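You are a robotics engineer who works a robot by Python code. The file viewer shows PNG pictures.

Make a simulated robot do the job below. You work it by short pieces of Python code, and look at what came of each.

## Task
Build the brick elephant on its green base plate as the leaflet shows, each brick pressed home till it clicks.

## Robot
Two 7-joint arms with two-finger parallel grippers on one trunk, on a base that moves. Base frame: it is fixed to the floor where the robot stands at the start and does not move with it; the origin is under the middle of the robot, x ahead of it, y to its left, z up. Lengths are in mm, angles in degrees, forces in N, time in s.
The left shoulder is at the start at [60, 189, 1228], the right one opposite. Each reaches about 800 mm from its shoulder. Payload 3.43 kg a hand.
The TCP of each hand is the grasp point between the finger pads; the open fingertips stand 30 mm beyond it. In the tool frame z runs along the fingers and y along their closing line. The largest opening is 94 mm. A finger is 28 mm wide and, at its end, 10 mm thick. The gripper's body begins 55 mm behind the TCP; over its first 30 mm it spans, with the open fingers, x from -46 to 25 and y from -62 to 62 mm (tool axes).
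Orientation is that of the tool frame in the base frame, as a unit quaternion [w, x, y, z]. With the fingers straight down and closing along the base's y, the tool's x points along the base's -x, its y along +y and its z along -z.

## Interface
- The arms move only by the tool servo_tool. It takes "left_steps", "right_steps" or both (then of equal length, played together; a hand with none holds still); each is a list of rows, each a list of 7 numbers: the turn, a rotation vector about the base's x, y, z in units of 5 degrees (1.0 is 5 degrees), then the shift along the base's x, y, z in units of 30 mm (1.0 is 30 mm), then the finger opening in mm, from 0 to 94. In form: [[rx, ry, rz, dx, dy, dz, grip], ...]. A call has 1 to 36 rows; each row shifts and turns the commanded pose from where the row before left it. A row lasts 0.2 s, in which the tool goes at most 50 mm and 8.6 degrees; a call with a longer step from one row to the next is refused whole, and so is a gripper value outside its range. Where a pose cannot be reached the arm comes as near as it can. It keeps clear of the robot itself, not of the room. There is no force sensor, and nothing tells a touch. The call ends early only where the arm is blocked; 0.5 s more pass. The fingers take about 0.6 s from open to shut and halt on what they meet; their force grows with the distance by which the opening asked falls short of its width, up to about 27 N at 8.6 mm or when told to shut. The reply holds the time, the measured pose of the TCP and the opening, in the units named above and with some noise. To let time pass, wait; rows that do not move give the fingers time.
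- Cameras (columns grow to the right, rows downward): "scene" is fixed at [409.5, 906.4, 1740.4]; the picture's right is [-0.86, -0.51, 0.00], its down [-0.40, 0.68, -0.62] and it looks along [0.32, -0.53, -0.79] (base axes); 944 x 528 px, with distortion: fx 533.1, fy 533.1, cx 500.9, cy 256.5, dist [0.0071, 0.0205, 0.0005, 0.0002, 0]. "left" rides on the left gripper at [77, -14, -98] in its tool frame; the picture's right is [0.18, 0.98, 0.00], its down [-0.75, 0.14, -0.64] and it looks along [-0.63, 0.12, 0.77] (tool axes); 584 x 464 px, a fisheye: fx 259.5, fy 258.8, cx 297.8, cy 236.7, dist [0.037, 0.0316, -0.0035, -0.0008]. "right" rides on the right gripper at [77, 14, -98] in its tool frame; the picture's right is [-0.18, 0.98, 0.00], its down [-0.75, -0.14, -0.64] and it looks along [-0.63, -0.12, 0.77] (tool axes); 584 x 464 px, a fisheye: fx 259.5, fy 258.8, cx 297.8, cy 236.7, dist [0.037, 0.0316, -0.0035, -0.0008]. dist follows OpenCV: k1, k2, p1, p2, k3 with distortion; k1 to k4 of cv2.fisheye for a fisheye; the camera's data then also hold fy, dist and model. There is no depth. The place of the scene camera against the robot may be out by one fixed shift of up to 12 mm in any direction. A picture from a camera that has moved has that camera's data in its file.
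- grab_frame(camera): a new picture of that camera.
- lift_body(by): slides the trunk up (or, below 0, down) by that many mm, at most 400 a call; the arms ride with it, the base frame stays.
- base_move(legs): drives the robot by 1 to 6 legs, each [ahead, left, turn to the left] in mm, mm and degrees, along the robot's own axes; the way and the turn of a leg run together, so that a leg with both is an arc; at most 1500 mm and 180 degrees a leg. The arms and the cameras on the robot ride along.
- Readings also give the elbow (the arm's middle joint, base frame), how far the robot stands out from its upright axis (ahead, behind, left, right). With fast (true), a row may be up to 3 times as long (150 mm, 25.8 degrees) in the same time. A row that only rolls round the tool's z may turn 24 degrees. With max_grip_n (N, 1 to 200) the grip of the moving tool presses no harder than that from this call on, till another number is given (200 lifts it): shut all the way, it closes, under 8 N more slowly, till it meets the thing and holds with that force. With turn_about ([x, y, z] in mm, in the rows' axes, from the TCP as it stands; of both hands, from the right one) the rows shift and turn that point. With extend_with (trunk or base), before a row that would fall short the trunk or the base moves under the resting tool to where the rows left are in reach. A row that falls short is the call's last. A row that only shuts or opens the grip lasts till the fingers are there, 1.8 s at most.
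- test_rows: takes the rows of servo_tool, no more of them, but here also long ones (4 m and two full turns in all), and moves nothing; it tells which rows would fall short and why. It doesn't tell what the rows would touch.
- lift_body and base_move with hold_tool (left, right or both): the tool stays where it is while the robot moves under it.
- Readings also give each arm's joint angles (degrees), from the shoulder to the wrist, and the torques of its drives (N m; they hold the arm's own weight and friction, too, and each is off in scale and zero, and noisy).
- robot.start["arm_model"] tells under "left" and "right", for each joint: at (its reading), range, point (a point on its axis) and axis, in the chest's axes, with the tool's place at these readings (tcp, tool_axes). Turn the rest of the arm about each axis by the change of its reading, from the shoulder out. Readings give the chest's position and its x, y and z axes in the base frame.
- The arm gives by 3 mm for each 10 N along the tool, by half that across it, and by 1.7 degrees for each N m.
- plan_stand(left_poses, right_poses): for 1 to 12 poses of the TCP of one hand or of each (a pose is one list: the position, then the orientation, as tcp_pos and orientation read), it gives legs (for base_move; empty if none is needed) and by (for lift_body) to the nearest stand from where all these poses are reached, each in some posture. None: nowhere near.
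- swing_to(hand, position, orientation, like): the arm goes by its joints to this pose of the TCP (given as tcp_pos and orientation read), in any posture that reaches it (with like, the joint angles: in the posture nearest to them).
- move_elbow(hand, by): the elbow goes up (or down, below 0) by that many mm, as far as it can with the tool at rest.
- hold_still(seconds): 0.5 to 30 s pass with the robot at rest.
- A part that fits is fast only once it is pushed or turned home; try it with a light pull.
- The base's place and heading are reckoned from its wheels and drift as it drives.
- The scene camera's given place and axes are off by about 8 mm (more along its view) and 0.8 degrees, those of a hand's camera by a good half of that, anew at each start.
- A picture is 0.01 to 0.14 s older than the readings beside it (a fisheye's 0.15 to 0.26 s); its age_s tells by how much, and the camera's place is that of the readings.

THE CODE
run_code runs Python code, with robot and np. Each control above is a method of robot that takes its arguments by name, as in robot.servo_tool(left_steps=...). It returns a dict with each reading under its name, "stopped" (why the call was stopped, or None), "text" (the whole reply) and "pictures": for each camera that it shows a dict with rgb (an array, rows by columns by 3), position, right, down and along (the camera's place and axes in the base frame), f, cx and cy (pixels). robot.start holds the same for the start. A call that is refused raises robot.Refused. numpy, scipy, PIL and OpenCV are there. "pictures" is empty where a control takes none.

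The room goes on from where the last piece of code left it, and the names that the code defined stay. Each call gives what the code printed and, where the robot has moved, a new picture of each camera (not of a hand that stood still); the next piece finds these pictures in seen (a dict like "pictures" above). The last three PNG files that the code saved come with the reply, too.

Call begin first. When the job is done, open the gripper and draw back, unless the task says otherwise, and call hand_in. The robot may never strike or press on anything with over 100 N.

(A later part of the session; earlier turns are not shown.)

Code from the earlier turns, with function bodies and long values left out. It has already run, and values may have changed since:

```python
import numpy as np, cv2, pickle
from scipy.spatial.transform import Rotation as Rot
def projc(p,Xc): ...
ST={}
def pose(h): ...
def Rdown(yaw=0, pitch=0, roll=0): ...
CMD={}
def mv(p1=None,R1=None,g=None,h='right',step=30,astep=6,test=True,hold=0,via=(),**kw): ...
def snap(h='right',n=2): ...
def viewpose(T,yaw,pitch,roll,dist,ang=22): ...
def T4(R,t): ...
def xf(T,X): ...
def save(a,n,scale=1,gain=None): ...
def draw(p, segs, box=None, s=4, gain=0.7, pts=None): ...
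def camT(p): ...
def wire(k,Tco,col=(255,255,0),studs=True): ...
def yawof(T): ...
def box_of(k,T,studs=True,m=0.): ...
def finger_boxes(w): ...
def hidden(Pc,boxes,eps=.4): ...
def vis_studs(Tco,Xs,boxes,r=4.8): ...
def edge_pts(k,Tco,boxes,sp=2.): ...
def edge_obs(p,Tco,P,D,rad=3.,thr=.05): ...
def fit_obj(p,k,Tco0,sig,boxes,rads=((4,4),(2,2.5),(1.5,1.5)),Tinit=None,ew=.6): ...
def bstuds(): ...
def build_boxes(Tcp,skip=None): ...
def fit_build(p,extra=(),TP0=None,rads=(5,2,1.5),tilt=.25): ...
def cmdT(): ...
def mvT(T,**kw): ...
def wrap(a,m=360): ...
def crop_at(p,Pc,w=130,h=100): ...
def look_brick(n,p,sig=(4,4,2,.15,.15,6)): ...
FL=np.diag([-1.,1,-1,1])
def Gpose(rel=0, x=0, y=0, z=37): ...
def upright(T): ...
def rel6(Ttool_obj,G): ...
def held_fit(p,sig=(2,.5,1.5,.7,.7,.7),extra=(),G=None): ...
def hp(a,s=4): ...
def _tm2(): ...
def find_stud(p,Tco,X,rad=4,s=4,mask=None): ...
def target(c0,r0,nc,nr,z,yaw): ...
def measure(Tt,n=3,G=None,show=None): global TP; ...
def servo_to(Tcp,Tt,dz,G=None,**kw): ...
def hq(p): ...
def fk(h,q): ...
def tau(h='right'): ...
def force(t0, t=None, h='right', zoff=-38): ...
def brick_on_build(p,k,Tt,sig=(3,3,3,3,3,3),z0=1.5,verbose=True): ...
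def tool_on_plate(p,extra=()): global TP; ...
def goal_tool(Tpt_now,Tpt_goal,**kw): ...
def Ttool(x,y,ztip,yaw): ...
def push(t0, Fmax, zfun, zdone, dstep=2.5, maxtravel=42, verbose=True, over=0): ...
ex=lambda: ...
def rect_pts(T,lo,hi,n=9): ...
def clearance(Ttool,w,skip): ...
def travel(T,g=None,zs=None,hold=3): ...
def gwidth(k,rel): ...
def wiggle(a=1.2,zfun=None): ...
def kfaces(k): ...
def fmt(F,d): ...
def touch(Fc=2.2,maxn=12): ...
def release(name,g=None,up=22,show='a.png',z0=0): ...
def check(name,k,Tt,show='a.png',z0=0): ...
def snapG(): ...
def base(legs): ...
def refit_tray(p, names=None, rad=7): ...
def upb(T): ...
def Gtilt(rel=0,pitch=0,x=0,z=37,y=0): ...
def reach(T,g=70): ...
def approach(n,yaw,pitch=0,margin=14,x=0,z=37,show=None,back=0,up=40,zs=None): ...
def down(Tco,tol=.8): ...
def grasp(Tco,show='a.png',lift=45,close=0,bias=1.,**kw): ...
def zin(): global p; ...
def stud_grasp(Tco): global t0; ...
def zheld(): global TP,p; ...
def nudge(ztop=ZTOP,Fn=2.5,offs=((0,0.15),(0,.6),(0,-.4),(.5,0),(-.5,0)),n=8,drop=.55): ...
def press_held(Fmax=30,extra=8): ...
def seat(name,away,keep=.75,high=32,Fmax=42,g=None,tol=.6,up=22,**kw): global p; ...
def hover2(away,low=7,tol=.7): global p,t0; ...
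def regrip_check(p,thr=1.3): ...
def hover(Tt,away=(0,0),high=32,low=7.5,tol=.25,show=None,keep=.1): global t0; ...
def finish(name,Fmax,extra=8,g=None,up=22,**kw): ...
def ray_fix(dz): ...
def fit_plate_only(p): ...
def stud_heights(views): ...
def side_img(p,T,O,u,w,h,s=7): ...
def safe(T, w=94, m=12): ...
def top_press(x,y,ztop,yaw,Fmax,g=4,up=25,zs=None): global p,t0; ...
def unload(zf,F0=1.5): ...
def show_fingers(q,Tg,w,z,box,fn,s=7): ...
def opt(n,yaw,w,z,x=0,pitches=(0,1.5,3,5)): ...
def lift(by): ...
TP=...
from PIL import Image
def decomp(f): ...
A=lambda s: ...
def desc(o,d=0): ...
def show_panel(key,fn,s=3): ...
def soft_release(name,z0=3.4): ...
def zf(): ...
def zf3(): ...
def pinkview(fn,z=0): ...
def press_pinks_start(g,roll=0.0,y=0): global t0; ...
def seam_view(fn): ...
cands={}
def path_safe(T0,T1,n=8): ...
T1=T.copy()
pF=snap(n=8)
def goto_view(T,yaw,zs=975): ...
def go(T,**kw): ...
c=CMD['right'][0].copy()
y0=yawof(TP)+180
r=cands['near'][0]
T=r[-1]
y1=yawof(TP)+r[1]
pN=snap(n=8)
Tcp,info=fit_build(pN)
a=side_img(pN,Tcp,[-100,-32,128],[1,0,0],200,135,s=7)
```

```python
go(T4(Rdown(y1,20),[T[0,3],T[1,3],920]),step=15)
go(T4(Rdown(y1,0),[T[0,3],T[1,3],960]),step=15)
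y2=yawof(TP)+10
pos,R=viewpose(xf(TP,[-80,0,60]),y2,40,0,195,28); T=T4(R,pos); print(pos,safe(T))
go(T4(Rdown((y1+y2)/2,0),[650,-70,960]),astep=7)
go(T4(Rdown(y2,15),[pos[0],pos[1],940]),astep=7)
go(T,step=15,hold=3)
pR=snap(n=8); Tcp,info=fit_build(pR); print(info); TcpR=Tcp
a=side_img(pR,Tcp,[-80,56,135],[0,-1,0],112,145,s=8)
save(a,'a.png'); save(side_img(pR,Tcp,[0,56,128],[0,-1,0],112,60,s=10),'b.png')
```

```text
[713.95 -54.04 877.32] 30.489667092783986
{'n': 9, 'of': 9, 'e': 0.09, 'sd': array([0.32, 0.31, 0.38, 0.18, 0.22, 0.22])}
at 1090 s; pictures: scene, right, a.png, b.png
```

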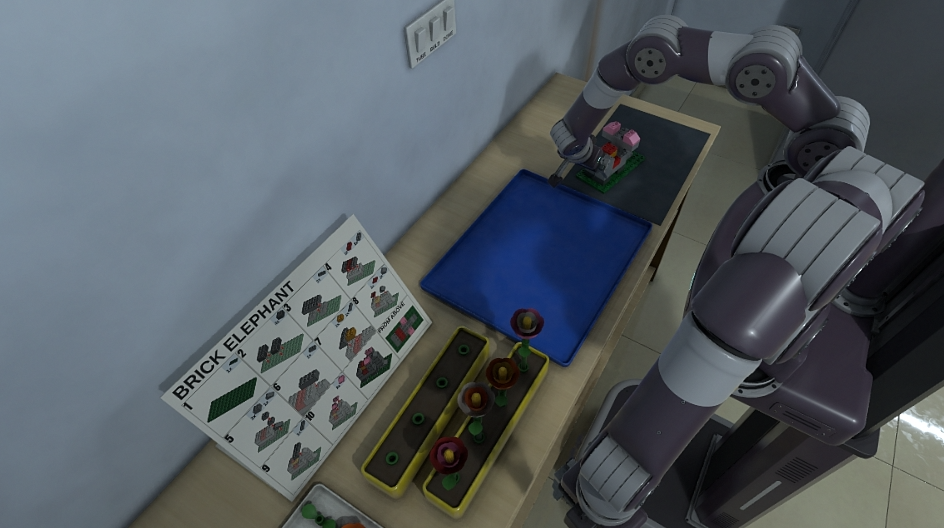

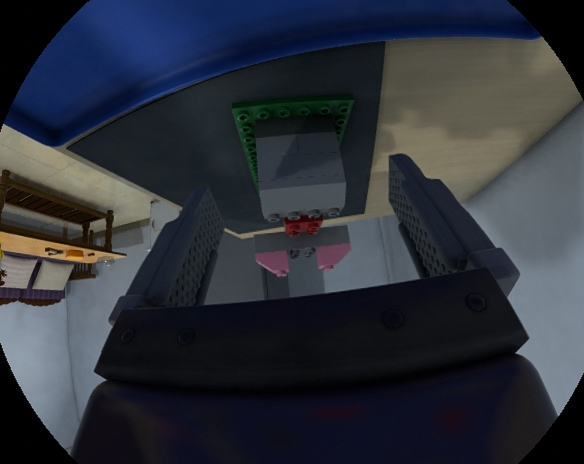

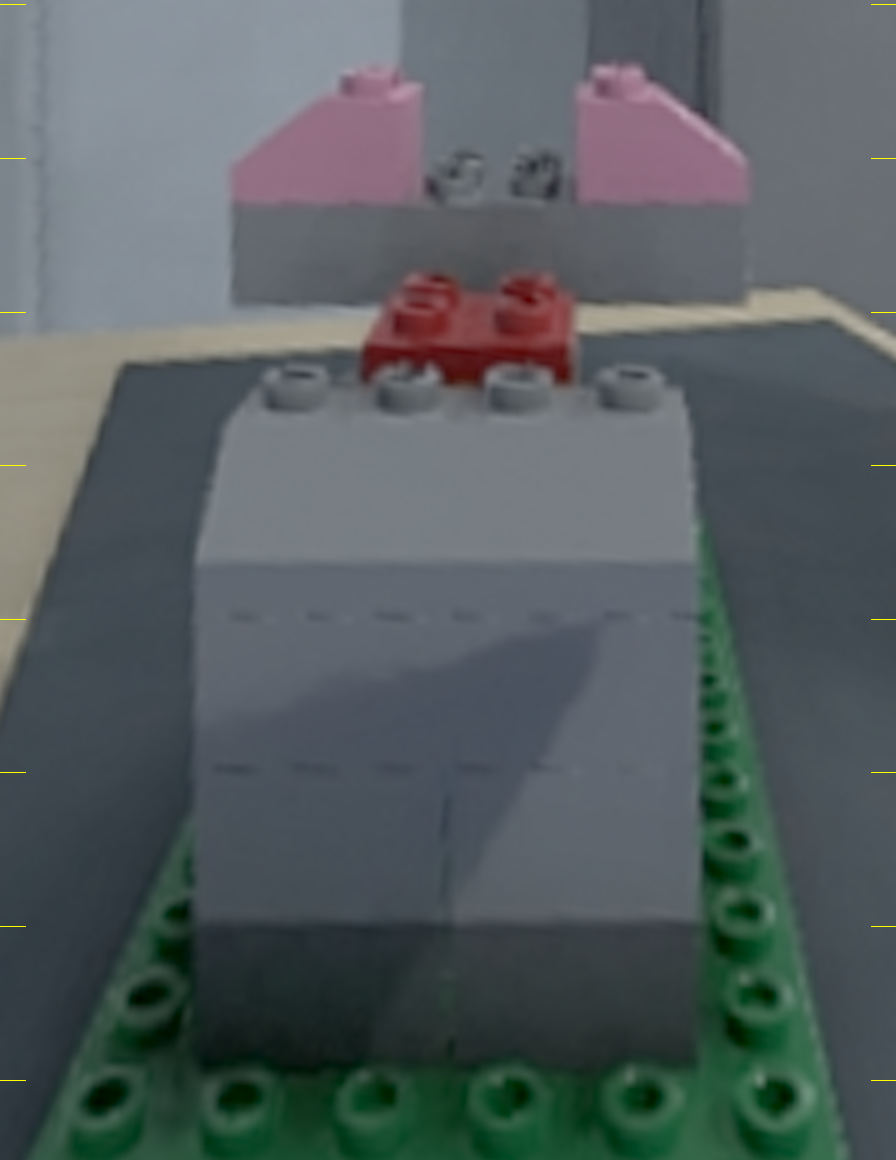

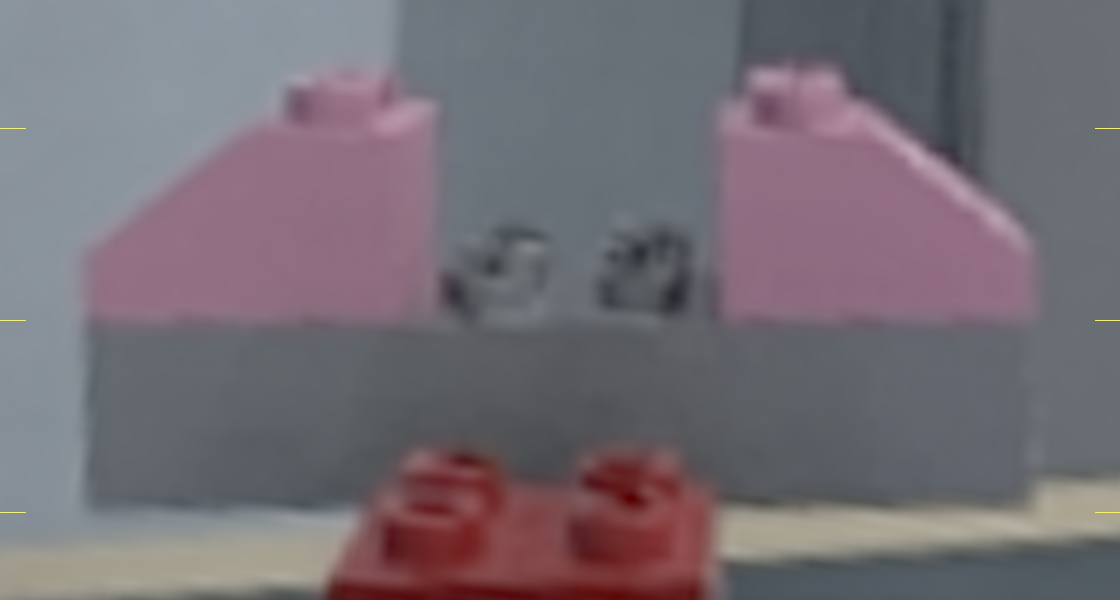

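```python
go(T4(Rdown(y2,15),[pos[0],pos[1],940]),step=15)
go(T4(Rdown((y1+y2)/2,0),[650,-70,975]),astep=7)
go(T4(Rdown(y1,0),xf(TP,[0,45,0])*[1,1,0]+[0,0,1000]),astep=7,hold=3)
pT=snap(n=6); Tcp,info=fit_build(pT); TP=camT(pT)@Tcp; print(info,TP[:3,3],yawof(TP))
im=np.clip(pT['rgb'],0,255); c=projc(pT,xf(Tcp,[0,0,50])); x,y=int(c[0]),int(c[1])
im=(255*(im/255)**.7).astype(np.uint8)[max(0,y-70):y+70,x-120:x+120][::-1,::-1]
Image.fromarray(cv2.resize(np.ascontiguousarray(im),None,fx=5,fy=5,interpolation=cv2.INTER_CUBIC)).save('a.png')
go(T4(Rdown(y1,0),[590,30,1010]),g=94,hold=3)
print(ST['right_gripper_width'],ST['left_gripper_width'],pose('right')[0],pose('left')[0])
```

```text
{'n': 34, 'of': 36, 'e': 0.15, 'sd': array([0.08, 0.08, 0.22, 0.05, 0.05, 0.05])} [ 693.91 -190.13  769.89] -103.12197306850821
93.5 94.0 [ 589.2   33.3 1011.5] [ 370.1  710.9 1001.2]
at 1098 s; pictures: scene, right, a.png
```

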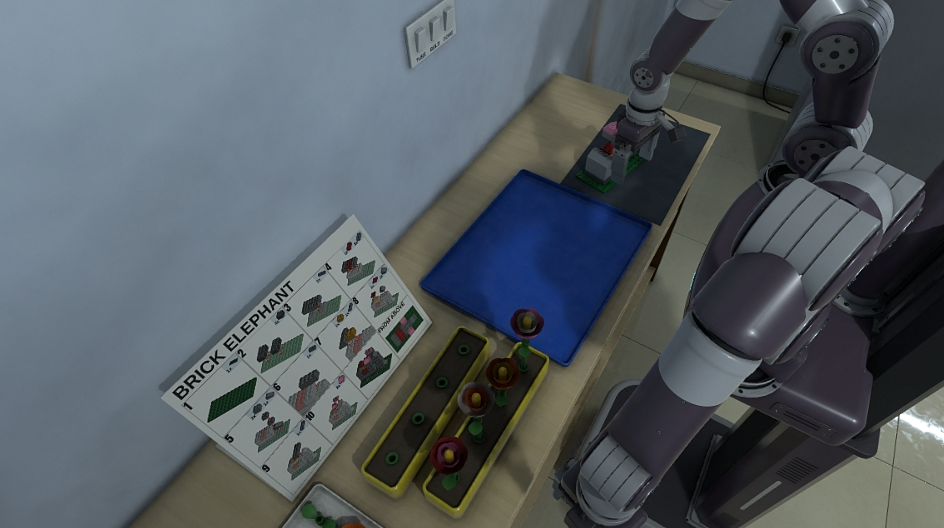

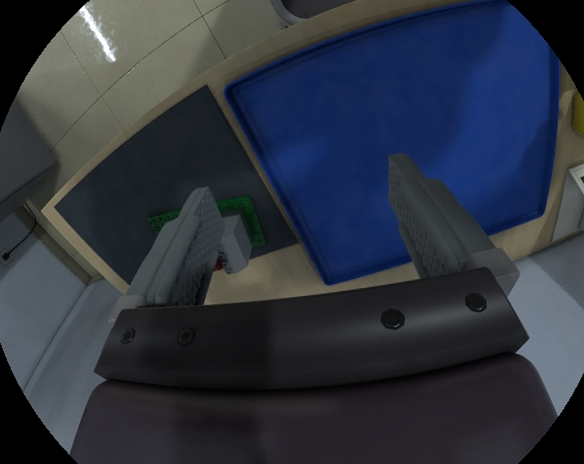

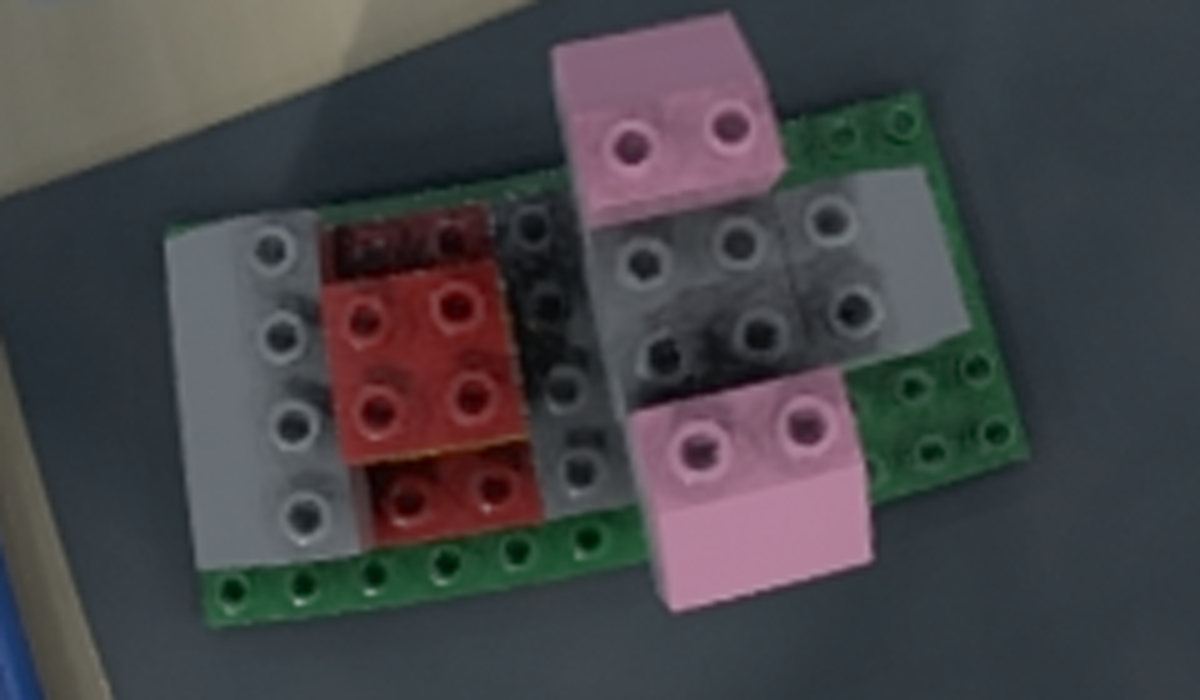

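Request:
hand_in()

```text
Handed in.
```

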